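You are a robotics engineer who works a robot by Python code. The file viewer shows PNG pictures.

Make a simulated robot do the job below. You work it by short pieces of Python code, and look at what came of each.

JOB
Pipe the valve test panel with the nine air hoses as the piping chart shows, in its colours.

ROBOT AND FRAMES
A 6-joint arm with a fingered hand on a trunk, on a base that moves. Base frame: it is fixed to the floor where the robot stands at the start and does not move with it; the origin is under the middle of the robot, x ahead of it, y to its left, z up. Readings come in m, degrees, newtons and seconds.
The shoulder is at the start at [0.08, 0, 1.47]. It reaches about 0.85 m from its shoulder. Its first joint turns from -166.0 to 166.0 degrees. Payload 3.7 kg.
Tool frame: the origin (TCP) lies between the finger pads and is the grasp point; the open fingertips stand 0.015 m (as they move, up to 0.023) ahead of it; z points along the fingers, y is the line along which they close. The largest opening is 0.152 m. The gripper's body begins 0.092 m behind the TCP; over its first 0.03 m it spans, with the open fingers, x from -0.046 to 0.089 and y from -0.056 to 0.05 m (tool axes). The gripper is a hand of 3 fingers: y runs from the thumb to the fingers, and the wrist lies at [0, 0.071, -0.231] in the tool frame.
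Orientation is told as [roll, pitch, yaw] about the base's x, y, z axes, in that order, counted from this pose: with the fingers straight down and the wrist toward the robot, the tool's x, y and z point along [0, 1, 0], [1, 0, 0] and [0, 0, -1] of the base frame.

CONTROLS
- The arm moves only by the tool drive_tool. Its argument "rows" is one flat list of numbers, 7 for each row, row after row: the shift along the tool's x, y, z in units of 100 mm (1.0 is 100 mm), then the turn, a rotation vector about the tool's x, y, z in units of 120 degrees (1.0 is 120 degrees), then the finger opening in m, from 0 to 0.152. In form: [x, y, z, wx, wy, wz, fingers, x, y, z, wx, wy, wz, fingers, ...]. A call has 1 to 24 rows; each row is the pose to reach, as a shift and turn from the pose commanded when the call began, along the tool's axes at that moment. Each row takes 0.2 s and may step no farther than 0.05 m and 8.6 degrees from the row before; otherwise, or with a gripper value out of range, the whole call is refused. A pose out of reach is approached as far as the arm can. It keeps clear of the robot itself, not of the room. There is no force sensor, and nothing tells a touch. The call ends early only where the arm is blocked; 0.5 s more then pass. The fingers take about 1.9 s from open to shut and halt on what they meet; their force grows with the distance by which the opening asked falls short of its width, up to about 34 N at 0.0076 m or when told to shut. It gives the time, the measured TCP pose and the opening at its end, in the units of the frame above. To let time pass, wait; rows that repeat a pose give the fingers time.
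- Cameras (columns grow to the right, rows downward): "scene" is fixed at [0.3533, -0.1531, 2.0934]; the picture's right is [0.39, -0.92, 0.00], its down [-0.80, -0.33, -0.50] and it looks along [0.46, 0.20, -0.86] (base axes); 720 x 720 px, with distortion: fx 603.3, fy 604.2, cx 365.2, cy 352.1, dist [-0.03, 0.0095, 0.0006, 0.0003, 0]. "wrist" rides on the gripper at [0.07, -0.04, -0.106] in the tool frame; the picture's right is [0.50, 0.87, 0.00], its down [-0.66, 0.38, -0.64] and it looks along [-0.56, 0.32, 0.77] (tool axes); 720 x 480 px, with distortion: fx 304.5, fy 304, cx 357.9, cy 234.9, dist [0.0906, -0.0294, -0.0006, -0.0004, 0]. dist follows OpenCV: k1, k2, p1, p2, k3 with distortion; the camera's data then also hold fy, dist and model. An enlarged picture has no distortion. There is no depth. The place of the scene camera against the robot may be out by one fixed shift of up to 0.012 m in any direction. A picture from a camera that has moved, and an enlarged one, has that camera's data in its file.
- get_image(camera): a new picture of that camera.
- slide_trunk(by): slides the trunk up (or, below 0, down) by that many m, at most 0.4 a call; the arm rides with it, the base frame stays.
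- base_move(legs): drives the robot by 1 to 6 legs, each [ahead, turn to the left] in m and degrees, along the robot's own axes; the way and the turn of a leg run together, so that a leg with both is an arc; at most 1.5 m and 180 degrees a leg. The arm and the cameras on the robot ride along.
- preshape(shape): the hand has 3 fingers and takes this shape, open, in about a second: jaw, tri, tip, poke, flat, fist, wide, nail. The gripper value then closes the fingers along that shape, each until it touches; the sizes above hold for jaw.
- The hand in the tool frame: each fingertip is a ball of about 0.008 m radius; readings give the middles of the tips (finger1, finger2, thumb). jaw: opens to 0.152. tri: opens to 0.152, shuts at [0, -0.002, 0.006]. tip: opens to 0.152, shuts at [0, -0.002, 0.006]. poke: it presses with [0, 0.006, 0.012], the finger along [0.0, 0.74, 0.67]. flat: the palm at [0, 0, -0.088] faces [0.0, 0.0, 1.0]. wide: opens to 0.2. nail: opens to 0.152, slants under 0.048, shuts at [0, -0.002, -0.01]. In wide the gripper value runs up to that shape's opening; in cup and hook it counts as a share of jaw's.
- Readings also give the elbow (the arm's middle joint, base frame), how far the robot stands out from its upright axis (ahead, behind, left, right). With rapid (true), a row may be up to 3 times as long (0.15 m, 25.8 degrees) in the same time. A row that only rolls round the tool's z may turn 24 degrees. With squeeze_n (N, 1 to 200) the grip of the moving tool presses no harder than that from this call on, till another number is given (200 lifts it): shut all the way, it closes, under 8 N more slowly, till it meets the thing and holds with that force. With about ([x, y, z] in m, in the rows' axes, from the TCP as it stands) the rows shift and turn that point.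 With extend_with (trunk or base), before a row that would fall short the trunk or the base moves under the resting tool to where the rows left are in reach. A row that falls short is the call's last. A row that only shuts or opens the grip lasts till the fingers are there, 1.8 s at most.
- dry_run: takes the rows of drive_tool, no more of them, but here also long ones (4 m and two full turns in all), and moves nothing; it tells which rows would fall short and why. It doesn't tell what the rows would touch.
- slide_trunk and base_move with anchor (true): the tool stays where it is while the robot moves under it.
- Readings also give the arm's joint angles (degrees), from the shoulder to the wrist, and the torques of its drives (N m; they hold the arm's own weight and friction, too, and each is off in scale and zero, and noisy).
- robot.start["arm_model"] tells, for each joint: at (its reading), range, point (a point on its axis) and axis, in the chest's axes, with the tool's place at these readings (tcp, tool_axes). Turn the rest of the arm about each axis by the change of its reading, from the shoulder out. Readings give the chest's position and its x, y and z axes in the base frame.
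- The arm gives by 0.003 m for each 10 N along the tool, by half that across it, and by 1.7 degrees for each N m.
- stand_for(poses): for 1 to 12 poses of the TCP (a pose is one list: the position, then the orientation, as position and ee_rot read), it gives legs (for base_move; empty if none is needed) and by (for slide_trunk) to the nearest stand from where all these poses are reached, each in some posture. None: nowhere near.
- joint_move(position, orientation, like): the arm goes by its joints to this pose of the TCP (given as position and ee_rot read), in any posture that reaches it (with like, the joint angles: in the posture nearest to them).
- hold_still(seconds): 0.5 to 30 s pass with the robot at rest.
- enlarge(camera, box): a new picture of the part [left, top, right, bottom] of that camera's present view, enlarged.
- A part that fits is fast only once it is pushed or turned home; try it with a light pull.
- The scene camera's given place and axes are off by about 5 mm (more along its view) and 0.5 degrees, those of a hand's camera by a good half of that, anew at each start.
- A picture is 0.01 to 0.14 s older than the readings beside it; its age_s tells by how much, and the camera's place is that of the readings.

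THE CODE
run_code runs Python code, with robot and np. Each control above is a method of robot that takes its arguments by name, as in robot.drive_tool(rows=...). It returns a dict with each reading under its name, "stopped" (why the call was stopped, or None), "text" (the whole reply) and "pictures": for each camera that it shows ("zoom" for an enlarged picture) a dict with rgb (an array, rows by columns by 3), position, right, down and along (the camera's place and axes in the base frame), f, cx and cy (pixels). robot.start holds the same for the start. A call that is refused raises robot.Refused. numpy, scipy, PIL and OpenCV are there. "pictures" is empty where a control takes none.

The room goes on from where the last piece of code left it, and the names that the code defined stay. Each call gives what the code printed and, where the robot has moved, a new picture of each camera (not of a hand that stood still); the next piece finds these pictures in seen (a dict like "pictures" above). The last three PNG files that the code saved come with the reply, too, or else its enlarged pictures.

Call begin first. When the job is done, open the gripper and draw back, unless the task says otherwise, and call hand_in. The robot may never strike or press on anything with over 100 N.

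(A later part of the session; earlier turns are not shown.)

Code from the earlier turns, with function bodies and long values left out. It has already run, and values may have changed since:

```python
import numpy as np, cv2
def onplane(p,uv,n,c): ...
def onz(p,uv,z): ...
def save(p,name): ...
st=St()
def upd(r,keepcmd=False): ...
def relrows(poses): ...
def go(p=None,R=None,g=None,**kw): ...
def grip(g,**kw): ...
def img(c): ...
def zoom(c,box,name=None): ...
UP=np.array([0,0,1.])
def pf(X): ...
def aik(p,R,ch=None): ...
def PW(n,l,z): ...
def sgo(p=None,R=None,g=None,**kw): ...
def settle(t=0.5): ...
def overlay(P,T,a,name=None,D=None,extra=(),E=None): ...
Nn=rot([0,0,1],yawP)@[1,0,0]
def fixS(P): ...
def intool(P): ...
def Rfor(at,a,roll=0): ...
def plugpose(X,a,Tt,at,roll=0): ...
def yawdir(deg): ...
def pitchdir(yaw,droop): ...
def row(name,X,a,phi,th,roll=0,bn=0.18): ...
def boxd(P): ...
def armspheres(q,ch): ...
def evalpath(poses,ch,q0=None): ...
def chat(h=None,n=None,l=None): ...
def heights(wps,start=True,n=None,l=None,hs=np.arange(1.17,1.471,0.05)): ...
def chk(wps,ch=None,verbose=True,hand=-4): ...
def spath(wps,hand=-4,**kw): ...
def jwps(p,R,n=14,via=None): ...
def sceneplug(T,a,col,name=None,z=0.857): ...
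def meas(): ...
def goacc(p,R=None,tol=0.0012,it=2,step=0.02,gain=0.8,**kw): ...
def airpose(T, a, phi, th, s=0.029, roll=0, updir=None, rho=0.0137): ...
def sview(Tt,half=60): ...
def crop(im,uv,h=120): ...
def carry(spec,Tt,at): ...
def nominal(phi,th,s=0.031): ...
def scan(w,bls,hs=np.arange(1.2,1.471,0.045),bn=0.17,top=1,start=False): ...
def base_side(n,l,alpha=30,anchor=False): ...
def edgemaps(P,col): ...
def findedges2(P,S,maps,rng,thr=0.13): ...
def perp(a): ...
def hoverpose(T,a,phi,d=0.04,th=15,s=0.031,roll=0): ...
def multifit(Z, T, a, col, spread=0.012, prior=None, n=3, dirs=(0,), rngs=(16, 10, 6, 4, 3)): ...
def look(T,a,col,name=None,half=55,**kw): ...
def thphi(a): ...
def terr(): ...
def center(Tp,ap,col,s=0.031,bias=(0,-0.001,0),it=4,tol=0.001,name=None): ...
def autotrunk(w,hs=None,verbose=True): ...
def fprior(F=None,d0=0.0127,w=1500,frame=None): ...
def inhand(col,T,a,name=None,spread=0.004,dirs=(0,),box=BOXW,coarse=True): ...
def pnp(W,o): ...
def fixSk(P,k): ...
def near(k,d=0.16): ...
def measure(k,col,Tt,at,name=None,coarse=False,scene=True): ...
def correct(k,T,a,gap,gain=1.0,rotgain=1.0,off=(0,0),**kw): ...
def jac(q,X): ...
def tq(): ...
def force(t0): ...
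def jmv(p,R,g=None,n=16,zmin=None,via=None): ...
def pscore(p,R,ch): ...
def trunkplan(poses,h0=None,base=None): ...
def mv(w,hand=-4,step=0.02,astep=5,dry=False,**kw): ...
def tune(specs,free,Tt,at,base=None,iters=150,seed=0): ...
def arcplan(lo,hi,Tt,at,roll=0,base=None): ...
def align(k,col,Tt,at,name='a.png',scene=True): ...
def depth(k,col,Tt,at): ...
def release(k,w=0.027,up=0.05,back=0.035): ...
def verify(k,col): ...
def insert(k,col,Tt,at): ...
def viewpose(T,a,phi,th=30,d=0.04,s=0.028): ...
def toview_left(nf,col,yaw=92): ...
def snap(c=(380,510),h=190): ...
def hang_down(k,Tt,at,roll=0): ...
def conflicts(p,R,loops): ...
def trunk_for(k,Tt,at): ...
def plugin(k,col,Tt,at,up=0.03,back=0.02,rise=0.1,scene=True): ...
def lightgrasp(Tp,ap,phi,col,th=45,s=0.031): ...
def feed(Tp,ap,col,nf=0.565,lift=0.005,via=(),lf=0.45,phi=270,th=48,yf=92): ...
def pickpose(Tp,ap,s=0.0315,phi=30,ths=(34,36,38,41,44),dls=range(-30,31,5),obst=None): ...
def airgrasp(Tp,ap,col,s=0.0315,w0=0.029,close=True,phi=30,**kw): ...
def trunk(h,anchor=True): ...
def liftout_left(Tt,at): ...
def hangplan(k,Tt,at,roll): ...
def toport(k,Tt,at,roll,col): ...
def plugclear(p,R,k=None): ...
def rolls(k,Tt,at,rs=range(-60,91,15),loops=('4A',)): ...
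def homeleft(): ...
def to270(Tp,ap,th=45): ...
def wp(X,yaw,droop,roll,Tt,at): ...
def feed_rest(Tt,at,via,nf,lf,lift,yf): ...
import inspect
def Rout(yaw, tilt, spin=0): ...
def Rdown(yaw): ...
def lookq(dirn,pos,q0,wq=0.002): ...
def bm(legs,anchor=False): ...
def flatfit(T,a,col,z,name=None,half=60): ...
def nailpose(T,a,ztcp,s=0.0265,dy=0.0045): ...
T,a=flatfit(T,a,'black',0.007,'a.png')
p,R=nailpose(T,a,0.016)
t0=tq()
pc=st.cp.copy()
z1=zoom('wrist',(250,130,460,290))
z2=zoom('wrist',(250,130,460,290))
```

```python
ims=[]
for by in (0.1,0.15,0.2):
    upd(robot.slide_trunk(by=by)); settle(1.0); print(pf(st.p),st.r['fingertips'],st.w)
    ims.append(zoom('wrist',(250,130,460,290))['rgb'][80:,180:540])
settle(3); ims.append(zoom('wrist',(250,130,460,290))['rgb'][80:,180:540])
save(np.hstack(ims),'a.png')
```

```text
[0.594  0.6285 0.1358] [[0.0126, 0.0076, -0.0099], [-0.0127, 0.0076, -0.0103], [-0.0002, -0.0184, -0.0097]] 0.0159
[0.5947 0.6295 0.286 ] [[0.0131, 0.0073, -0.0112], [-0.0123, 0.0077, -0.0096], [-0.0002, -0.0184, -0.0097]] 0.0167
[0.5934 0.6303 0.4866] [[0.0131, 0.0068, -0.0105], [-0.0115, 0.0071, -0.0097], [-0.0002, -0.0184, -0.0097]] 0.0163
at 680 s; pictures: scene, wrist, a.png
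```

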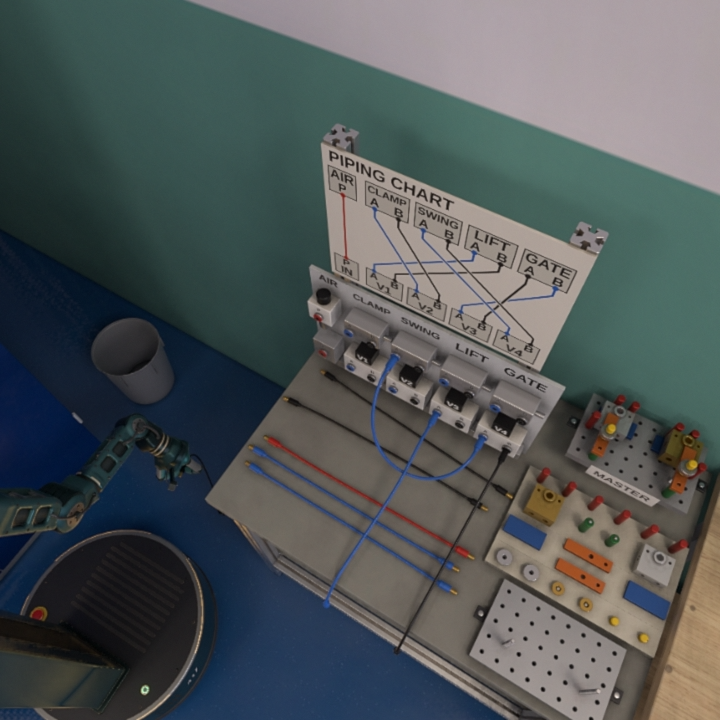

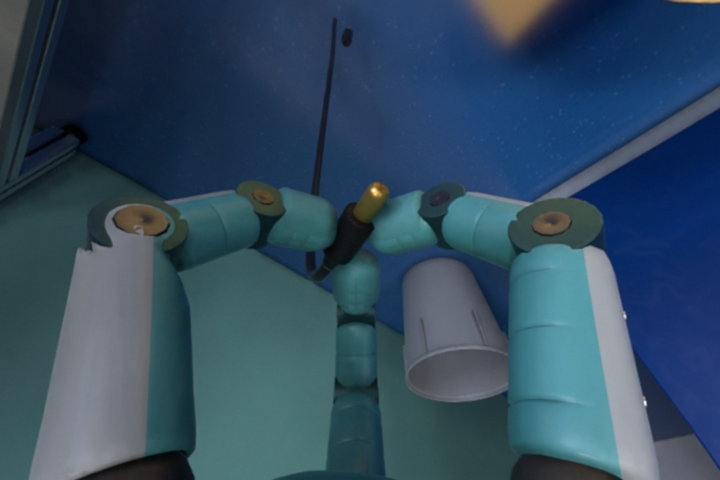

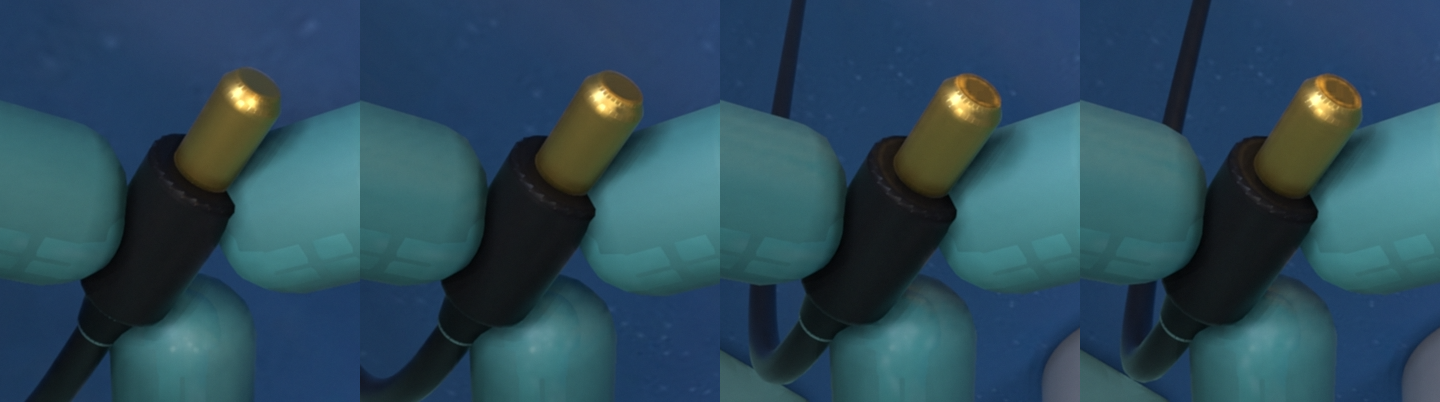

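```python
z1=zoom('wrist',(280,0,400,80)); settle(2); z2=zoom('wrist',(280,0,400,80))
save(np.hstack([z1['rgb'],z2['rgb']]),'a.png')
```

```text
at 686 s; pictures: scene, wrist, a.png
```

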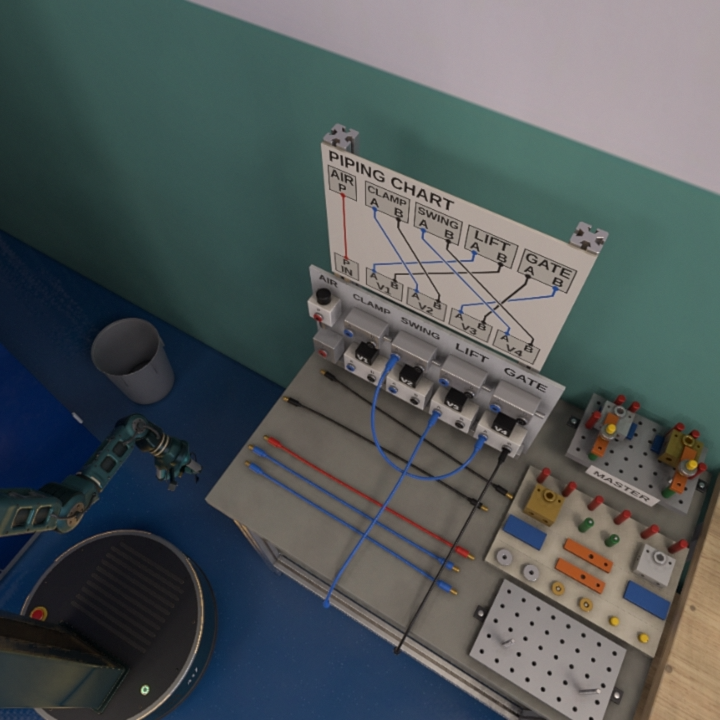

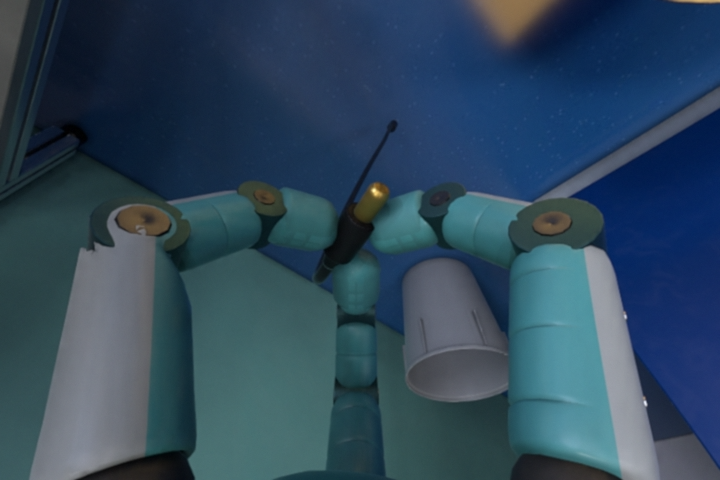

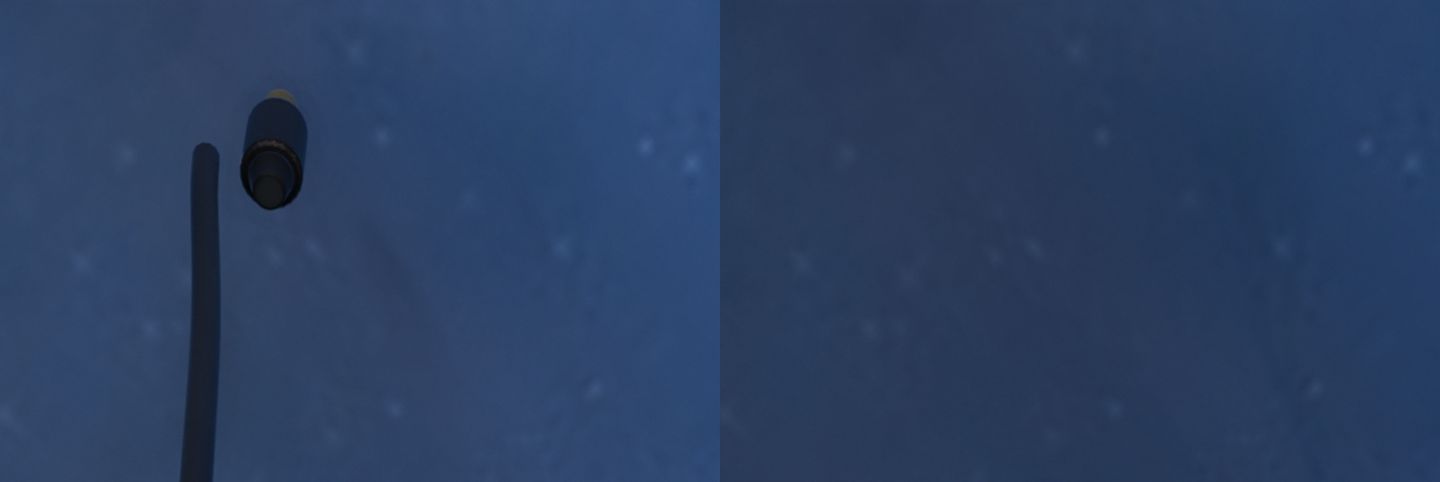

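```python
import linecache
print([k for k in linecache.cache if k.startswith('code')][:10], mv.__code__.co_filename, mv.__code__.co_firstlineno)
import dis
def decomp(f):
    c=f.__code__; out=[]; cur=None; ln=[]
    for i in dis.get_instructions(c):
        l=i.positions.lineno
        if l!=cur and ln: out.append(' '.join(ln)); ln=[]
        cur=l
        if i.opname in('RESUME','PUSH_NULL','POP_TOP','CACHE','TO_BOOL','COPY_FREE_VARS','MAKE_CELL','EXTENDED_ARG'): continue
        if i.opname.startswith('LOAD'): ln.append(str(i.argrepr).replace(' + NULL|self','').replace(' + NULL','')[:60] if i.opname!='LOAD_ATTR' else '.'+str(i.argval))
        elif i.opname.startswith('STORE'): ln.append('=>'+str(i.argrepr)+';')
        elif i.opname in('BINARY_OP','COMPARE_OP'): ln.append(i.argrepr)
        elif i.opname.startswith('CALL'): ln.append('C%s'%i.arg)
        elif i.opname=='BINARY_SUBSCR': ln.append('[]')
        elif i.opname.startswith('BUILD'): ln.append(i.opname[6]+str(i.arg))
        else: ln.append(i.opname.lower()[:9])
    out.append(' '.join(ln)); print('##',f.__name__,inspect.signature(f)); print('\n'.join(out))
for f in (feed,feed_rest,toview_left,liftout_left,wp,pitchdir,viewpose,airgrasp): decomp(f)
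```

```text
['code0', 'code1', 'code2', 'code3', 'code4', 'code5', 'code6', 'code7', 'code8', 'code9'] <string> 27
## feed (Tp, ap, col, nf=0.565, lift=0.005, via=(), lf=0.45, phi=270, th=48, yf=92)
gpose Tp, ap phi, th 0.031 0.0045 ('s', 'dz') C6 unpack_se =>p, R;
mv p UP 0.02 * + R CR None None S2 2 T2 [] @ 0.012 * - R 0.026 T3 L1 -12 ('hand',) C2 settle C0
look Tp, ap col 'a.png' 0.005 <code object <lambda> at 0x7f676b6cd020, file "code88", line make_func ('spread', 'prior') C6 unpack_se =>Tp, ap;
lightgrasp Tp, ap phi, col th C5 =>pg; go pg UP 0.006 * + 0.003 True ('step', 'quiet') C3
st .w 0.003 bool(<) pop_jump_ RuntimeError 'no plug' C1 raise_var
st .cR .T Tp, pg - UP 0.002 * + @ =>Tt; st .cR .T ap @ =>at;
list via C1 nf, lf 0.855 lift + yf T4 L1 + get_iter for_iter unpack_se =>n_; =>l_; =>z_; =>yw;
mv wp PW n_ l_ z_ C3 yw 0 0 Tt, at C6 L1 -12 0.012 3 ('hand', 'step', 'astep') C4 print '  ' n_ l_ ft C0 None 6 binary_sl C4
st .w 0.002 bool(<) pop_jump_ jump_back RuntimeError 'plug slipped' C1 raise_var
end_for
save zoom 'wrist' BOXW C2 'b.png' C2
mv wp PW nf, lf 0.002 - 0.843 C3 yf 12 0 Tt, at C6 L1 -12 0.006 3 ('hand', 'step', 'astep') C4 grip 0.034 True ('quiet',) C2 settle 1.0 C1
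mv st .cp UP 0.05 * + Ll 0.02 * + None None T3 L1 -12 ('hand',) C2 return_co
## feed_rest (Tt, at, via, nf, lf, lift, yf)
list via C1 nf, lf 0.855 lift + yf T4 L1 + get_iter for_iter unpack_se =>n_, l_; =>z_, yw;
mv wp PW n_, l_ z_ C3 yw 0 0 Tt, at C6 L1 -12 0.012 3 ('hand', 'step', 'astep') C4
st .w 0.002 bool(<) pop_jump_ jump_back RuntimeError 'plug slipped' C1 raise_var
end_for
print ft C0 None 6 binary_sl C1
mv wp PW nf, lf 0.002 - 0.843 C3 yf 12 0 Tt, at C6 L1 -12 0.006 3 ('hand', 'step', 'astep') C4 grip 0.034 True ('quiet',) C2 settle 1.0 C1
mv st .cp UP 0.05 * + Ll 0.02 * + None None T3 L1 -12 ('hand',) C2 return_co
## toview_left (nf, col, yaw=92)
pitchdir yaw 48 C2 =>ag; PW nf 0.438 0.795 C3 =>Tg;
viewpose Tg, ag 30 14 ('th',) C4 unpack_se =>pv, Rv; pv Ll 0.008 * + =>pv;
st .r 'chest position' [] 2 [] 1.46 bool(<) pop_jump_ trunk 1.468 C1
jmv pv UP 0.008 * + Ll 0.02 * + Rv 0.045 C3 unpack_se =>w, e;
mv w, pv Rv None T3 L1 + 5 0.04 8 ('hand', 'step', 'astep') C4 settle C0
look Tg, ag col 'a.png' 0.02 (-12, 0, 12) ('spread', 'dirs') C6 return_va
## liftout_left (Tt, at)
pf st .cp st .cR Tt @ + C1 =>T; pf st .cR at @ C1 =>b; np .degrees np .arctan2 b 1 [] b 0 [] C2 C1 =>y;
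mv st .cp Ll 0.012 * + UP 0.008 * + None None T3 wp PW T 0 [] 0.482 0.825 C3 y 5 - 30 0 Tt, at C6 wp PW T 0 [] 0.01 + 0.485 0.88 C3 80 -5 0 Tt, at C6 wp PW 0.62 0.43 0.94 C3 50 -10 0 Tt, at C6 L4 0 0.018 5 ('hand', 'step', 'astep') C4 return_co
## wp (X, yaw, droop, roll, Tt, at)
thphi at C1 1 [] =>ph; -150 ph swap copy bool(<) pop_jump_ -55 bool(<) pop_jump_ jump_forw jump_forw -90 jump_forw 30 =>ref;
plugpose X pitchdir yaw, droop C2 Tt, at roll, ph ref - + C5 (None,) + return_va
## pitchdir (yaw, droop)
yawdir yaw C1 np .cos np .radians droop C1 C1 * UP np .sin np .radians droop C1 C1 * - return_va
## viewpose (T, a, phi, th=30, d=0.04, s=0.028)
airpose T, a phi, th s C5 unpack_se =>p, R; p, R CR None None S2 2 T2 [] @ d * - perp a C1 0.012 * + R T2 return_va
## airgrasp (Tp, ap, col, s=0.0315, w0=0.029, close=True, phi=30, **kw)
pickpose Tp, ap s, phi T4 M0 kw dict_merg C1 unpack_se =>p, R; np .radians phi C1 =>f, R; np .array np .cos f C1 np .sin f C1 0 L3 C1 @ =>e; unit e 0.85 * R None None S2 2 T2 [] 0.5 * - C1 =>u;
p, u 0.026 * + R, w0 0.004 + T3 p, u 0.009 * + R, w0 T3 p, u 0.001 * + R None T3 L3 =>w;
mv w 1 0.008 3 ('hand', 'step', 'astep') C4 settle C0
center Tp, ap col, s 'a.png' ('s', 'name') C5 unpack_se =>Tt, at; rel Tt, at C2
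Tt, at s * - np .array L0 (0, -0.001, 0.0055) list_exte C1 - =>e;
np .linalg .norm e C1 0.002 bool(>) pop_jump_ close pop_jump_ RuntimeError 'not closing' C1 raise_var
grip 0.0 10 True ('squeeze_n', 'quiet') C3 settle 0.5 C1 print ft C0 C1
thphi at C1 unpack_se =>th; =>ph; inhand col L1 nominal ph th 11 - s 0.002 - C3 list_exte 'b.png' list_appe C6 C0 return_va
at 686 s; pictures: none, as the robot has not moved
```

```python
import re
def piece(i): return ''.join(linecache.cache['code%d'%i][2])
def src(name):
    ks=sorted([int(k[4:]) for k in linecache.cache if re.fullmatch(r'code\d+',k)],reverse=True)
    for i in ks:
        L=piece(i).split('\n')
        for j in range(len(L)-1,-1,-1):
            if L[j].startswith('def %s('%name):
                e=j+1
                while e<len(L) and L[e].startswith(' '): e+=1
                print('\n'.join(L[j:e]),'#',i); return
for n in 'arcplan plugpose Rfor airpose pickpose hangplan toport plugin trunk_for rolls conflicts plugclear jmv look center nominal inhand homeleft to270 lightgrasp gpose'.split(): src(n)
```

```text
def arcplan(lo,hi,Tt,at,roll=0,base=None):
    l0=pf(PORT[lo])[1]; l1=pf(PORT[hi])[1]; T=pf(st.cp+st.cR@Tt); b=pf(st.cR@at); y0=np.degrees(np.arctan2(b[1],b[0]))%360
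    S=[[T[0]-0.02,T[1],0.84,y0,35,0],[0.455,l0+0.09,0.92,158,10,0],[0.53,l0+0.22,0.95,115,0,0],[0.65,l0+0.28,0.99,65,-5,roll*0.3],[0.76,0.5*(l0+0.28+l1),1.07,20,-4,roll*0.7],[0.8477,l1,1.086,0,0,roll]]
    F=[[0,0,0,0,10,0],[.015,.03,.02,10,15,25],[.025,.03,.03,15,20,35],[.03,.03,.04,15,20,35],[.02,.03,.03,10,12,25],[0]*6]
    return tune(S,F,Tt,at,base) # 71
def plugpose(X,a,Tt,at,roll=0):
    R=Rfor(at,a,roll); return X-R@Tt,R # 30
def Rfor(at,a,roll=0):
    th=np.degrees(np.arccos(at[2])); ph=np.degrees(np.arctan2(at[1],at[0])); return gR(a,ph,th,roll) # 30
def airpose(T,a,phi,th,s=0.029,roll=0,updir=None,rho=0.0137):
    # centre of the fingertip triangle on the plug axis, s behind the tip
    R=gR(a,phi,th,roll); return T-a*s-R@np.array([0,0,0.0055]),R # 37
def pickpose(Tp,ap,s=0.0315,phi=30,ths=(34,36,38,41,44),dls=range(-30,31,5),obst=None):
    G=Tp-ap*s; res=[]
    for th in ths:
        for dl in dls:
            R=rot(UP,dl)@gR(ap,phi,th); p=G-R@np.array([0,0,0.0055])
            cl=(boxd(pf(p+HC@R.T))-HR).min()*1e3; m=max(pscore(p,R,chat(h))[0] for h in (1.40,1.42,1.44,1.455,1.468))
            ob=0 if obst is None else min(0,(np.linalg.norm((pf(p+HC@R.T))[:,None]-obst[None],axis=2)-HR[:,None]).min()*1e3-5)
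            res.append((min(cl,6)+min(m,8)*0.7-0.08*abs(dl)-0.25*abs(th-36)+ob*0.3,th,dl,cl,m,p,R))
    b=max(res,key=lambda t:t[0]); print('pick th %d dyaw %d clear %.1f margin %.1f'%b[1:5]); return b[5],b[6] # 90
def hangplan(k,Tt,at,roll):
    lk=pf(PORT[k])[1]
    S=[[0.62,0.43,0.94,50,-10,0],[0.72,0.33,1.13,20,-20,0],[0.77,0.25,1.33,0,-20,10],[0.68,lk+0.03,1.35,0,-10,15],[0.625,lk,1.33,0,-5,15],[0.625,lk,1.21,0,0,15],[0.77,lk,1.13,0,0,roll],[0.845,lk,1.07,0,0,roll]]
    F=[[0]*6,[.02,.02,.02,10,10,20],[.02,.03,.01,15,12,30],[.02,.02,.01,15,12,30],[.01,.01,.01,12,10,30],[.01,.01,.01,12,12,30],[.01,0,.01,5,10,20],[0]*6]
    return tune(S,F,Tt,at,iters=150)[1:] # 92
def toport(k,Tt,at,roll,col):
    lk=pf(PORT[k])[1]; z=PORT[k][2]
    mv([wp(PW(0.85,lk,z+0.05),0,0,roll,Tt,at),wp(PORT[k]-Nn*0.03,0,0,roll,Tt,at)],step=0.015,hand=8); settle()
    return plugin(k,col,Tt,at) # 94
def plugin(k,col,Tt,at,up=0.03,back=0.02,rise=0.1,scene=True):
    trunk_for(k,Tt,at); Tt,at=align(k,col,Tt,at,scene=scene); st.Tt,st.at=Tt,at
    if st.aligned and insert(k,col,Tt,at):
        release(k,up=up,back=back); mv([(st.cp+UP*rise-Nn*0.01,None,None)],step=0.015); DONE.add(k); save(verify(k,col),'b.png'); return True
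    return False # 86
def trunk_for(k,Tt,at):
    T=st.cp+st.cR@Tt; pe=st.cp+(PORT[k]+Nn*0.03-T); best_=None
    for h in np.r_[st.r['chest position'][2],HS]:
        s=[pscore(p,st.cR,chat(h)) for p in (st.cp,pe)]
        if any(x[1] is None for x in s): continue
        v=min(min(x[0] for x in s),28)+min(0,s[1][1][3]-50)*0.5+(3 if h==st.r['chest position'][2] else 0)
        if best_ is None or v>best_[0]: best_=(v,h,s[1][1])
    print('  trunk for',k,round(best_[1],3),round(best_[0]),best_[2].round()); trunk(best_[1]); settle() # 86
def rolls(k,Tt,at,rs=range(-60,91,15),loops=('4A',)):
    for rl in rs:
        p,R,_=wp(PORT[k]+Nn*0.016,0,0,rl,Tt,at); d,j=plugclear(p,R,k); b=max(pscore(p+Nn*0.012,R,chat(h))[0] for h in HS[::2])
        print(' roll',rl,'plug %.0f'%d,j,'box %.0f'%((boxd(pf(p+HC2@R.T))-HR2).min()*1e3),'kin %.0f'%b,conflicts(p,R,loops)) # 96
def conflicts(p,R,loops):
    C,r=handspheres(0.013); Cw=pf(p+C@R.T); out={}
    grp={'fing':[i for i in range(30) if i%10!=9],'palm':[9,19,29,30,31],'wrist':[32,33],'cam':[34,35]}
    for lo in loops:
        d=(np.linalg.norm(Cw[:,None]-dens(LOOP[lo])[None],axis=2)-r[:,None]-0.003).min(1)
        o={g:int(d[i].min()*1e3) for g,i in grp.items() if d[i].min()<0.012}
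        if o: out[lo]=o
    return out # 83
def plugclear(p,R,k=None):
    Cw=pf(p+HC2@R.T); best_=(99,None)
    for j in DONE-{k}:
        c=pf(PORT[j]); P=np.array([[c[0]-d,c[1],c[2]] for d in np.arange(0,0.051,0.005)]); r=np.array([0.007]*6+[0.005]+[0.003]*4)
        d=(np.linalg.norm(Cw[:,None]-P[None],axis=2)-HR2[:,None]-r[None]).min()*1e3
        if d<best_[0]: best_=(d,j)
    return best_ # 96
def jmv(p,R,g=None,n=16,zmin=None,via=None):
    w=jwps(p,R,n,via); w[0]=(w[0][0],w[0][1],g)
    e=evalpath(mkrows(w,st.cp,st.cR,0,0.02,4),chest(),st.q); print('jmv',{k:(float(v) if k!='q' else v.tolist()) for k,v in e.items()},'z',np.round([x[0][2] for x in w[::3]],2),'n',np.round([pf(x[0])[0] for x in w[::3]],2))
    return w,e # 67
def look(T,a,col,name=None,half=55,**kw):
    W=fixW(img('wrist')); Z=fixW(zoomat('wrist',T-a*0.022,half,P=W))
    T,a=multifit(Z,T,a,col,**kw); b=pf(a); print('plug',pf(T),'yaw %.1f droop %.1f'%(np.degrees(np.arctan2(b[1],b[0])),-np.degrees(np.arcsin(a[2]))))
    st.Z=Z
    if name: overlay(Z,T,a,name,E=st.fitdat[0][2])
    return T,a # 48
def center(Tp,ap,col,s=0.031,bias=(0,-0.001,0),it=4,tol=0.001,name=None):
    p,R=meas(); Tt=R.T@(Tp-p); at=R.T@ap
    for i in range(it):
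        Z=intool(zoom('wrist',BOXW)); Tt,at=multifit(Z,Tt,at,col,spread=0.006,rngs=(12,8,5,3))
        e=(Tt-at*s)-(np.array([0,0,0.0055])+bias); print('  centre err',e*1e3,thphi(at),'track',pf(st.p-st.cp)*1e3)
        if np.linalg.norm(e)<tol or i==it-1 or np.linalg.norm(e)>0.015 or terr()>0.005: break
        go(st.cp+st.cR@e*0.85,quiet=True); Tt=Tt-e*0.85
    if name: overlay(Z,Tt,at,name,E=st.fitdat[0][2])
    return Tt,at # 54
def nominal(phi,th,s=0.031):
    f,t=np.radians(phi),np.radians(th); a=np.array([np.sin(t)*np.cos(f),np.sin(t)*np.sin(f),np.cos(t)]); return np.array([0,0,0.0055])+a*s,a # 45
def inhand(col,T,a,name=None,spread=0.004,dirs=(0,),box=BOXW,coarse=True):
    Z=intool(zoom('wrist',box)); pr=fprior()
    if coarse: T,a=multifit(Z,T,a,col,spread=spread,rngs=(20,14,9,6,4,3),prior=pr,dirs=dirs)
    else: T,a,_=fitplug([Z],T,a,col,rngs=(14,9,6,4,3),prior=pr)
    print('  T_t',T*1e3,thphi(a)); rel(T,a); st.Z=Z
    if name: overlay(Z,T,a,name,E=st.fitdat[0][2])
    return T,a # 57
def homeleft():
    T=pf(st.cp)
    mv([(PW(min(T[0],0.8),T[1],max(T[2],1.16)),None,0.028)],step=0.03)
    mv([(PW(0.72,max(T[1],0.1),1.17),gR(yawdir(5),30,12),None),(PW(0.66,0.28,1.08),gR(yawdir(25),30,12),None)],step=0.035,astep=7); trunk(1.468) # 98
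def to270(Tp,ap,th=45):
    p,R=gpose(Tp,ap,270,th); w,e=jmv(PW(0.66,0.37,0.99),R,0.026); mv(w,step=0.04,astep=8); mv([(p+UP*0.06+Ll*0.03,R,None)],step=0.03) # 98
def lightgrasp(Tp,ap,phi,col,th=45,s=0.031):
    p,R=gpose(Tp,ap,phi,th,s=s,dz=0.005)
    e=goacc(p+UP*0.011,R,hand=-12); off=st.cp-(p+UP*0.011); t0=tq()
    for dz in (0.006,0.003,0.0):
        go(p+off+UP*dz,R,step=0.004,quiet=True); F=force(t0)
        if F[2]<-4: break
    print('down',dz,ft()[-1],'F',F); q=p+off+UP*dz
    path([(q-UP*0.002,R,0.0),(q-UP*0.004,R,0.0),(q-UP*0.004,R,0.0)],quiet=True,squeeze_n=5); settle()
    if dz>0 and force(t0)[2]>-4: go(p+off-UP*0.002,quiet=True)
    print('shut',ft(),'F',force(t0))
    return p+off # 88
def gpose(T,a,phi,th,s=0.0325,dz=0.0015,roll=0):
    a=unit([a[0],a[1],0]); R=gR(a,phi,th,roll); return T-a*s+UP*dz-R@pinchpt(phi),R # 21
at 686 s; pictures: none, as the robot has not moved
```

```python
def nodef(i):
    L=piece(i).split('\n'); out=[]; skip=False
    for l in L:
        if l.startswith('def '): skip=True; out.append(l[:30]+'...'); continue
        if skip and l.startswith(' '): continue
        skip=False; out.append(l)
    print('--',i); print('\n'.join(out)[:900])
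for i in list(range(68,76))+list(range(88,101)): nodef(i)
```

```text
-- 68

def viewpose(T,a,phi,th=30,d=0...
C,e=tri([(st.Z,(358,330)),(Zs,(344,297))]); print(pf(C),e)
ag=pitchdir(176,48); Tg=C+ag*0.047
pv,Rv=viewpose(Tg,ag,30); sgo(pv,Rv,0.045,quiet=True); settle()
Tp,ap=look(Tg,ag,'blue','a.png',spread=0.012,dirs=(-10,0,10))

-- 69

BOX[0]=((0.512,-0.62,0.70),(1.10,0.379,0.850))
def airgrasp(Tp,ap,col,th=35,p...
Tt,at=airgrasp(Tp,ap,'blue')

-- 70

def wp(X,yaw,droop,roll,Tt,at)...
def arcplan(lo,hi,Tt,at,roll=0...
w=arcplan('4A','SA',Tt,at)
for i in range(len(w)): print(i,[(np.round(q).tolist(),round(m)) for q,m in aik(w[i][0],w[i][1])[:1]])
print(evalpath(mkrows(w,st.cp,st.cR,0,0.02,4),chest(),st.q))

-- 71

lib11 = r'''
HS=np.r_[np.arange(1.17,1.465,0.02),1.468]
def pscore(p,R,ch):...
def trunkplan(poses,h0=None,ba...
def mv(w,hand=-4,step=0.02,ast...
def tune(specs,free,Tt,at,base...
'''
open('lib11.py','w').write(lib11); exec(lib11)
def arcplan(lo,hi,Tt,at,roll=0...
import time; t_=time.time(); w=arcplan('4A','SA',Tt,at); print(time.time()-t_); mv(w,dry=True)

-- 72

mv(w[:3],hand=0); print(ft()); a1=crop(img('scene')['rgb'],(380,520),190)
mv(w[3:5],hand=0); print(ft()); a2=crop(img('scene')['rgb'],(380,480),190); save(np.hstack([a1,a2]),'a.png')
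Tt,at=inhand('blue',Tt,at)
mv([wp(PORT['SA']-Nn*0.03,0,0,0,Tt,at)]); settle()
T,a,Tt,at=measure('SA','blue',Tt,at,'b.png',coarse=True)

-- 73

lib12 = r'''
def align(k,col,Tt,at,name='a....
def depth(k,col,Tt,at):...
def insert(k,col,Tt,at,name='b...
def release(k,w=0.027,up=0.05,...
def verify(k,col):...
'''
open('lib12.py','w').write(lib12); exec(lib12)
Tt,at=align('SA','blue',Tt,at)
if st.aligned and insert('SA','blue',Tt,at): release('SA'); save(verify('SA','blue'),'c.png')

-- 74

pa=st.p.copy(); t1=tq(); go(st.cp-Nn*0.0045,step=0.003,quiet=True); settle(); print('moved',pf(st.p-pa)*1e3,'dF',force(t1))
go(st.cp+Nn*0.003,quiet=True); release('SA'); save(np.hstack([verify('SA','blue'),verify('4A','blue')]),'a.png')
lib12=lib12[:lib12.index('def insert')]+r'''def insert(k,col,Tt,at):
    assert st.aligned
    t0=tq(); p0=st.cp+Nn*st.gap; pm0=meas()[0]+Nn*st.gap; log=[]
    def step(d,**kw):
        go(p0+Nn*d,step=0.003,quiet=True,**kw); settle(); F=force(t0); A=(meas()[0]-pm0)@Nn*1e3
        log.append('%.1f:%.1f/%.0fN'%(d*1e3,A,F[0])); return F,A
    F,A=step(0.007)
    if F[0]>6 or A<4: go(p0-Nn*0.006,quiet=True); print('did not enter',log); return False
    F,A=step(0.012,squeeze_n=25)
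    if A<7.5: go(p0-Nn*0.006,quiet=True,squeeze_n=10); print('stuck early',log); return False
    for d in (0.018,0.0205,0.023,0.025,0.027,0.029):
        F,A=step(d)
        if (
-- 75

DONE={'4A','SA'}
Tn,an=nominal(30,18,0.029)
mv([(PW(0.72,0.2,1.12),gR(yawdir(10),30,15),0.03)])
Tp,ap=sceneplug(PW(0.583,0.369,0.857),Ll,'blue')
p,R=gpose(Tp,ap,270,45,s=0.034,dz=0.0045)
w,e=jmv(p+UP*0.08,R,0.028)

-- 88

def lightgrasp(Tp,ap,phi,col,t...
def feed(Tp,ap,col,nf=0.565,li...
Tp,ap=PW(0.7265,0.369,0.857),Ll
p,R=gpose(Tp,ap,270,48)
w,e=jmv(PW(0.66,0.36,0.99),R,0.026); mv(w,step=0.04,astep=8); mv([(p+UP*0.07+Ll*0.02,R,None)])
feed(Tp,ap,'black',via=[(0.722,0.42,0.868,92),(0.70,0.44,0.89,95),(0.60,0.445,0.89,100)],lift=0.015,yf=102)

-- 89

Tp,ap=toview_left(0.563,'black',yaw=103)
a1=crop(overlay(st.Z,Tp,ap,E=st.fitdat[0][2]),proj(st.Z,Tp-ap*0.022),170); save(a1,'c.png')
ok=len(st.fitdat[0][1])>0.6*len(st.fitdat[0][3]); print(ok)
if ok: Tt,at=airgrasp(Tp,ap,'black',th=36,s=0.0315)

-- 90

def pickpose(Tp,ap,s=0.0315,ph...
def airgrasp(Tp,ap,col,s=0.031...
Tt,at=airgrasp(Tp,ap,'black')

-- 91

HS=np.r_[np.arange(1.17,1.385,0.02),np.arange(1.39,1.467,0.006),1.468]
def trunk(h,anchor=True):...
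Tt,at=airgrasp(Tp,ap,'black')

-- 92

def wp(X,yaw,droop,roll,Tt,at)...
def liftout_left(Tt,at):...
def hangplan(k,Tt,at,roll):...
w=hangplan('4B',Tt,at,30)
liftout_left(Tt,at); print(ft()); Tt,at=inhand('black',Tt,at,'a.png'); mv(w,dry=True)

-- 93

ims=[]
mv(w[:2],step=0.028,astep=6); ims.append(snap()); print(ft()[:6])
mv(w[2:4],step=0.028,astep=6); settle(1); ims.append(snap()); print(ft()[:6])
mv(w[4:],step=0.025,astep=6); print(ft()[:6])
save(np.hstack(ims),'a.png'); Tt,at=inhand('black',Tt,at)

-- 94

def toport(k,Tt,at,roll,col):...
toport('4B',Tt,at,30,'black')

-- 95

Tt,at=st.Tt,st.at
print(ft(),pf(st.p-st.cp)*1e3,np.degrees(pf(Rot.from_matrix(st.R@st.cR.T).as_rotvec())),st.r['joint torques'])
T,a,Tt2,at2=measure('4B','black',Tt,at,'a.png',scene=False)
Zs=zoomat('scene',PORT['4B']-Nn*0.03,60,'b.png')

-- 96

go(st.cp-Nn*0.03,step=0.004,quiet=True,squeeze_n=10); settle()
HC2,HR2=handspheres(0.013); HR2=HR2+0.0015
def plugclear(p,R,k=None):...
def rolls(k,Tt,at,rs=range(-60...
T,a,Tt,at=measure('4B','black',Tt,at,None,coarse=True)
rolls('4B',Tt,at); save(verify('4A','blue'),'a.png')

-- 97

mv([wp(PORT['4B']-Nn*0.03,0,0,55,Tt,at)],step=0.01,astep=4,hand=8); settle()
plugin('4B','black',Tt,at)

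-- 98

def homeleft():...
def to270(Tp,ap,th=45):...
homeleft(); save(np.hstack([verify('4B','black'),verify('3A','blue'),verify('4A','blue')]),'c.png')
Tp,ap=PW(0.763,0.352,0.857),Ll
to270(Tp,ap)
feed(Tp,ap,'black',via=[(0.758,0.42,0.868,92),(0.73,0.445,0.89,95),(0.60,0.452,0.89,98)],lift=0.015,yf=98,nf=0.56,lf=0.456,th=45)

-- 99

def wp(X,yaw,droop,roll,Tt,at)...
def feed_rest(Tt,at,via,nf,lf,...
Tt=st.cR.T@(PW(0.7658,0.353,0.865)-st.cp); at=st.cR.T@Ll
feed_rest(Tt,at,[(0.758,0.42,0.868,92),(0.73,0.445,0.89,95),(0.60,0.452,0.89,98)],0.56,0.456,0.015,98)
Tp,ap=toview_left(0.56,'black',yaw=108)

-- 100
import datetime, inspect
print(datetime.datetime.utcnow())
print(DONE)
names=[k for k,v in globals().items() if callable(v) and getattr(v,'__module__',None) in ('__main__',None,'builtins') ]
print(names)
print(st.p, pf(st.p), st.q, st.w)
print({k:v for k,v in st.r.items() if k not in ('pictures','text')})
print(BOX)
at 686 s; pictures: none, as the robot has not moved
```

```python
Z=intool(zoom('wrist',(250,130,460,290)))
Tt,at=multifit(Z,np.array([0.0265,-0.004,-0.009]),np.array([1.,0,0]),'black',spread=0.003,prior=lambda T,a:[((T-a*0.0265)[2]+0.009)*2e3])
overlay(Z,Tt,at,'a.png',E=st.fitdat[0][2]); print(Tt,at)
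Tt=np.array([0.0265,-0.004,-0.009]); at=np.array([1.,0,0])
upd(robot.slide_trunk(by=float(1.468-st.r['chest position'][2]))); print(pf(st.p),st.r['chest position'])
S=[[0.57,0.62,0.81,193,0,30],[0.66,0.62,0.90,140,0,10],[0.74,0.62,1.08,90,0,-30],[0.76,0.58,1.36,85,0,-60],[0.68,0.28,1.36,50,0,-60],[0.60,0.02,1.35,30,0,-60]]
F=[[0]*6,[.03,.03,.03,20,15,20],[.03,.03,.04,20,15,20],[.02,.04,.01,20,15,20],[.02,.03,.01,20,15,20],[0.0,0,0,10,10,15]]
w=tune(S,F,Tt,at)[1:]
mv(w,dry=True)
```

```text
fit n [(49, 137)] med res 0.67 {}
[ 0.0263 -0.0031 -0.007 ] [0.9955 0.0525 0.0792]
[0.5946 0.6293 0.8036] [0.2461, 0.5963, 1.4702]
tuned 21.6
[[  0.57   0.62   0.81 193.     0.    30.  ]
 [  0.68   0.6    0.88 140.39  10.61  13.87]
 [  0.75   0.6    1.12  97.76  14.26 -50.  ]
 [  0.78   0.57   1.36  97.74  -0.85 -79.57]
 [  0.69   0.28   1.35  68.88   4.24 -67.85]
 [  0.6    0.02   1.35  29.84  -3.84 -58.42]]
mv: clear 161 cap 18.0 [(0, 69, 1.47, 20)]
at 696 s; pictures: scene, wrist, a.png
```

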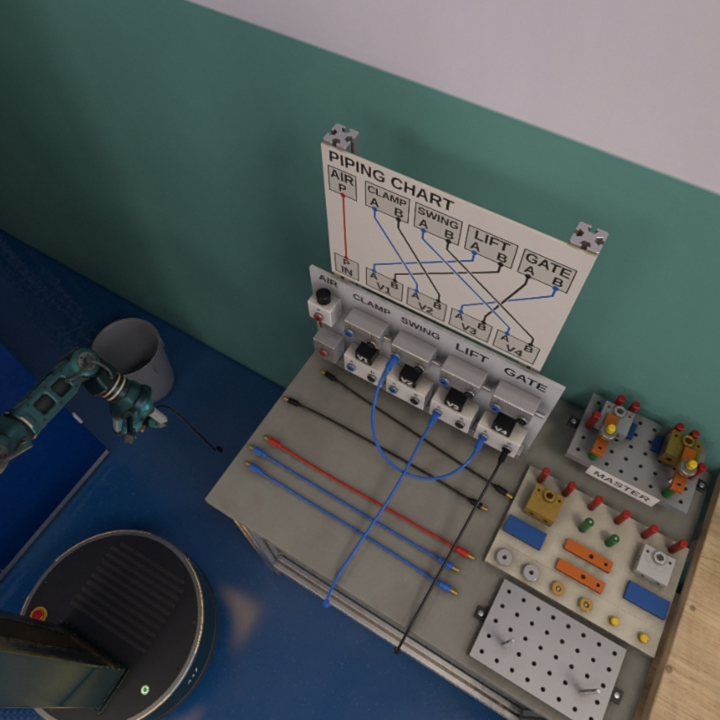

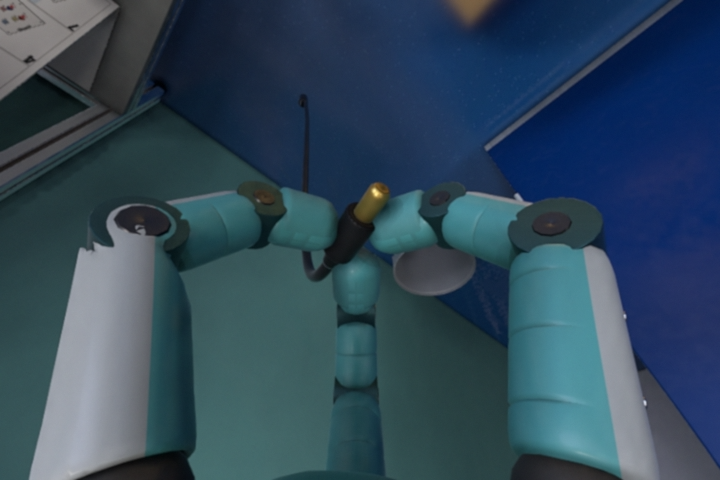

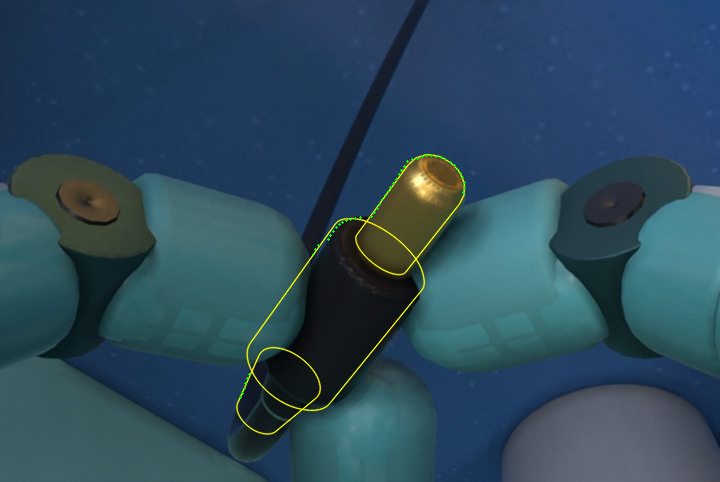

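```python
S=[[0.68,0.64,0.88,140,10,14],[0.75,0.67,1.12,100,10,-50],[0.78,0.65,1.36,100,0,-75],[0.69,0.28,1.36,65,4,-68],[0.62,0.04,1.35,30,-4,-58]]
w=[wp(PW(*s[:3]),*s[3:],Tt,at) for s in S]
mv(w,dry=True)
mv(w[:3],step=0.018,astep=4); settle(3); print(st.r['fingertips'],st.w)
```

```text
mv: clear 189 cap 14.0 [(0, 73, 1.47, 14)]
[[0.0127, 0.0069, -0.0094], [-0.0125, 0.0066, -0.0101], [0.0001, -0.0176, -0.0097]] 0.0158
at 713 s; pictures: scene, wrist
```

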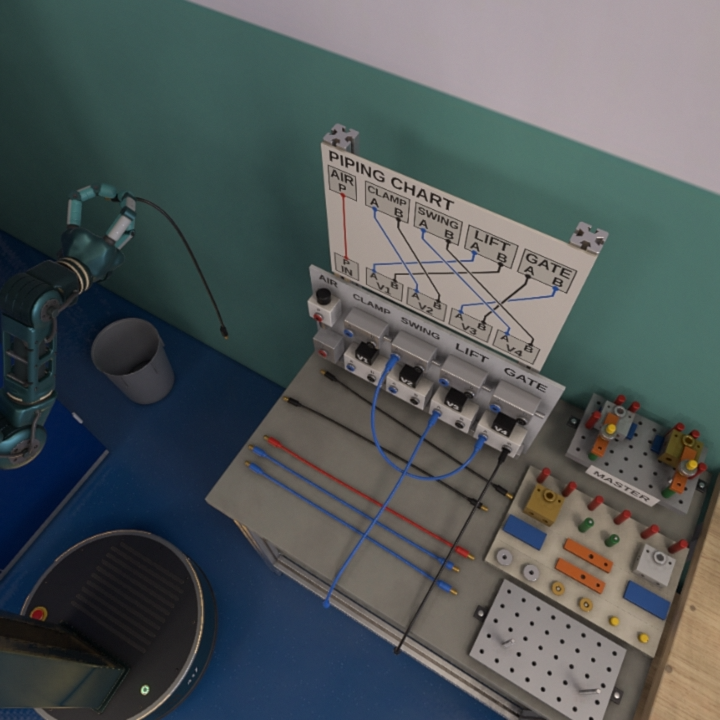

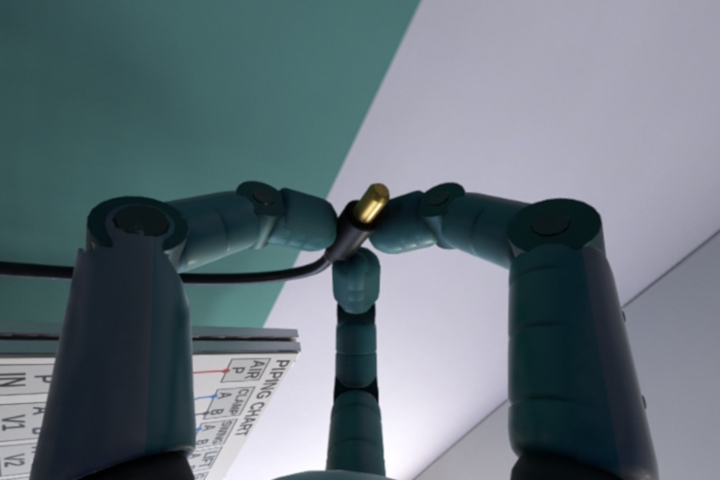

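```python
Sx=fixS(img('scene')); print(pf(onplane(Sx,(227,339),Nn,PW(0.80,0,0)@Nn)))
for nm,uv,z in [('blue1 R',(458,594),0.857),('blue1 mid',(350,529),0.853),('3A edge',(330,598),0.853),('4B edge',(403,640),0.853)]: print(nm,pf(onz(Sx,uv,z)))
mv(w[3:],step=0.012,astep=3); settle(4)
ims=[]
for i in range(4):
    ims.append(crop(img('scene')['rgb'],(380,500),170)); settle(0.5)
save(np.hstack(ims),'a.png')
```

```text
[0.8    0.5093 0.9769]
blue1 R [ 0.6156 -0.1561  0.857 ]
blue1 mid [0.6156 0.0869 0.853 ]
3A edge [0.4841 0.0509 0.853 ]
4B edge [ 0.4918 -0.1049  0.853 ]
at 738 s; pictures: scene, wrist, a.png
```

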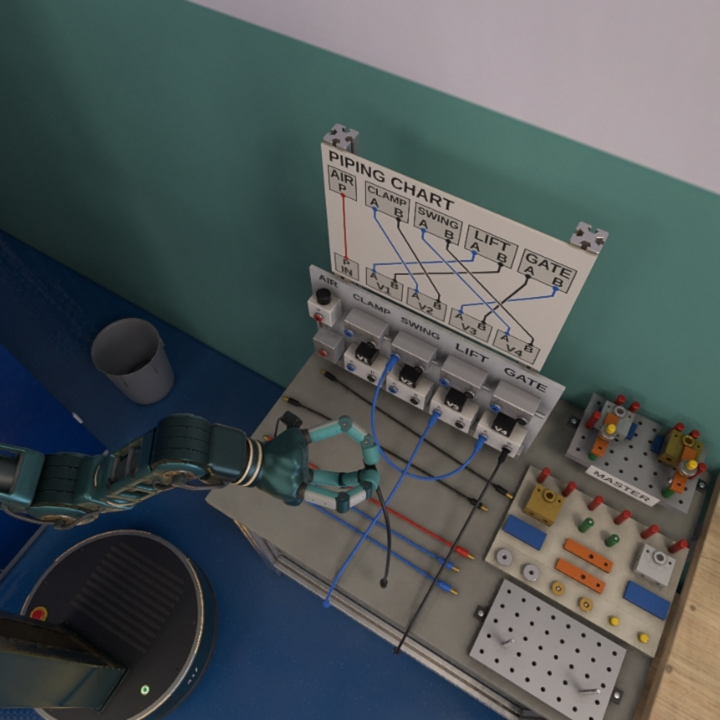

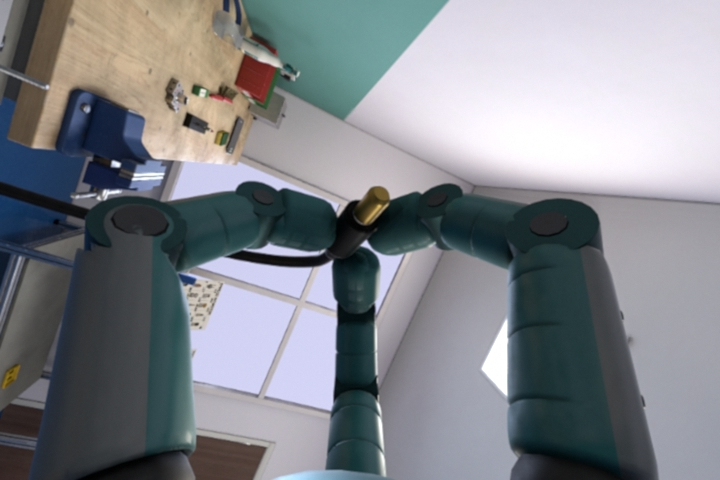

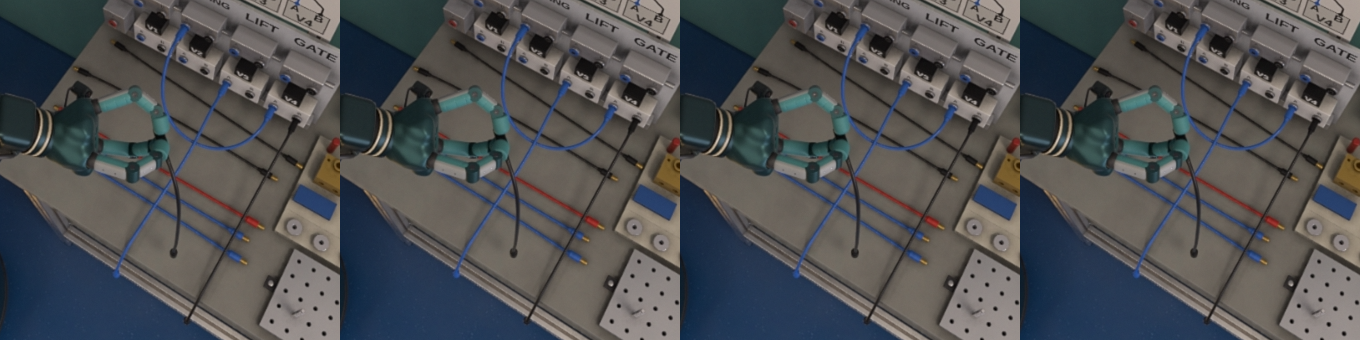

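```python
Sx=fixS(img('scene')); X=onz(Sx,(384.5,584),0.97); print(pf(X))
d=PW(0.56,-0.035,0.97)-X; print(pf(d))
Tc=pf(st.cp+st.cR@Tt)+pf(d); print(Tc)
S=[[Tc[0],Tc[1],1.25,30,-4,-58],[Tc[0]-0.01,Tc[1]+0.05,1.20,40,-4,-50],[0.60,0.22,1.12,60,-10,-30],[0.57,0.37,0.99,80,-10,0],[0.565,0.44,0.90,90,0,15]]
F=[[0]*6,[0,0,0,5,5,15],[0,0,0,10,10,20],[0,0,0,8,8,25],[0,0,0,0,0,20]]
w=tune(S,F,Tt,at); mv(w,dry=True)
mv(w[:1],step=0.008,astep=3); settle(1); a1=snap()
mv(w[1:2],step=0.008,astep=3); settle(1); a2=snap()
save(np.hstack([a1,a2]),'a.png')
```

```text
[ 0.5418 -0.0333  0.97  ]
[ 0.0182 -0.0017  0.    ]
[0.6382 0.0383 1.35  ]
tuned 18.0
[[  0.64   0.04   1.25  30.    -4.   -58.  ]
 [  0.63   0.09   1.2   39.94  -4.   -49.64]
 [  0.6    0.22   1.12  58.14  -9.01 -41.63]
 [  0.57   0.37   0.99  79.    -4.36 -25.  ]
 [  0.56   0.44   0.9   90.     0.    -5.  ]]
mv: clear 35 cap 15.8 [(0, 35, 1.47, 16)]
at 753 s; pictures: scene, wrist, a.png
```

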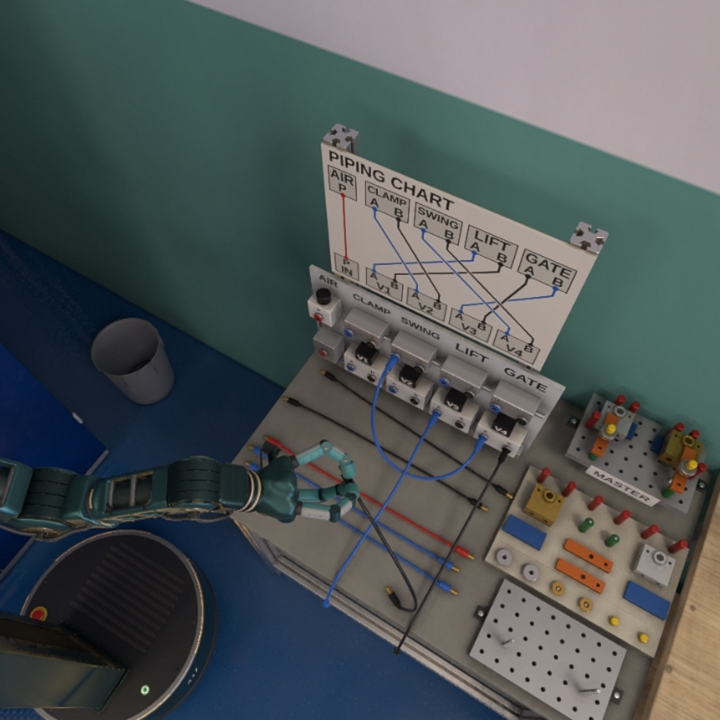

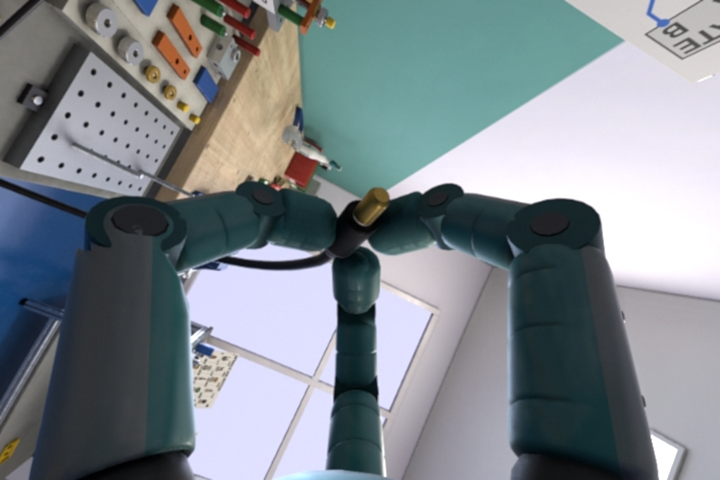

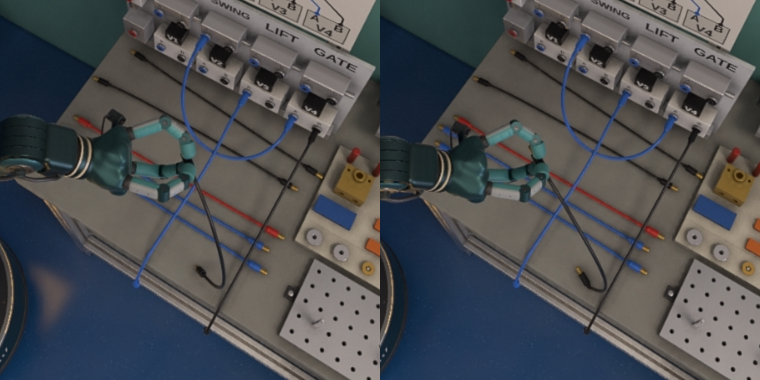

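```python
ims=[]
mv([wp(PW(0.635,0.04,1.29),30,-4,-58,Tt,at)],step=0.008,astep=3); settle(1); ims.append(snap())
mv([wp(PW(0.635,0.035,1.32),30,-4,-58,Tt,at)],step=0.005,astep=3); settle(2); ims.append(snap())
mv([wp(PW(0.635,0.08,1.31),35,-4,-58,Tt,at)],step=0.008,astep=3); settle(1); ims.append(snap())
save(np.hstack(ims),'a.png')
```

```text
at 765 s; pictures: scene, wrist, a.png
```

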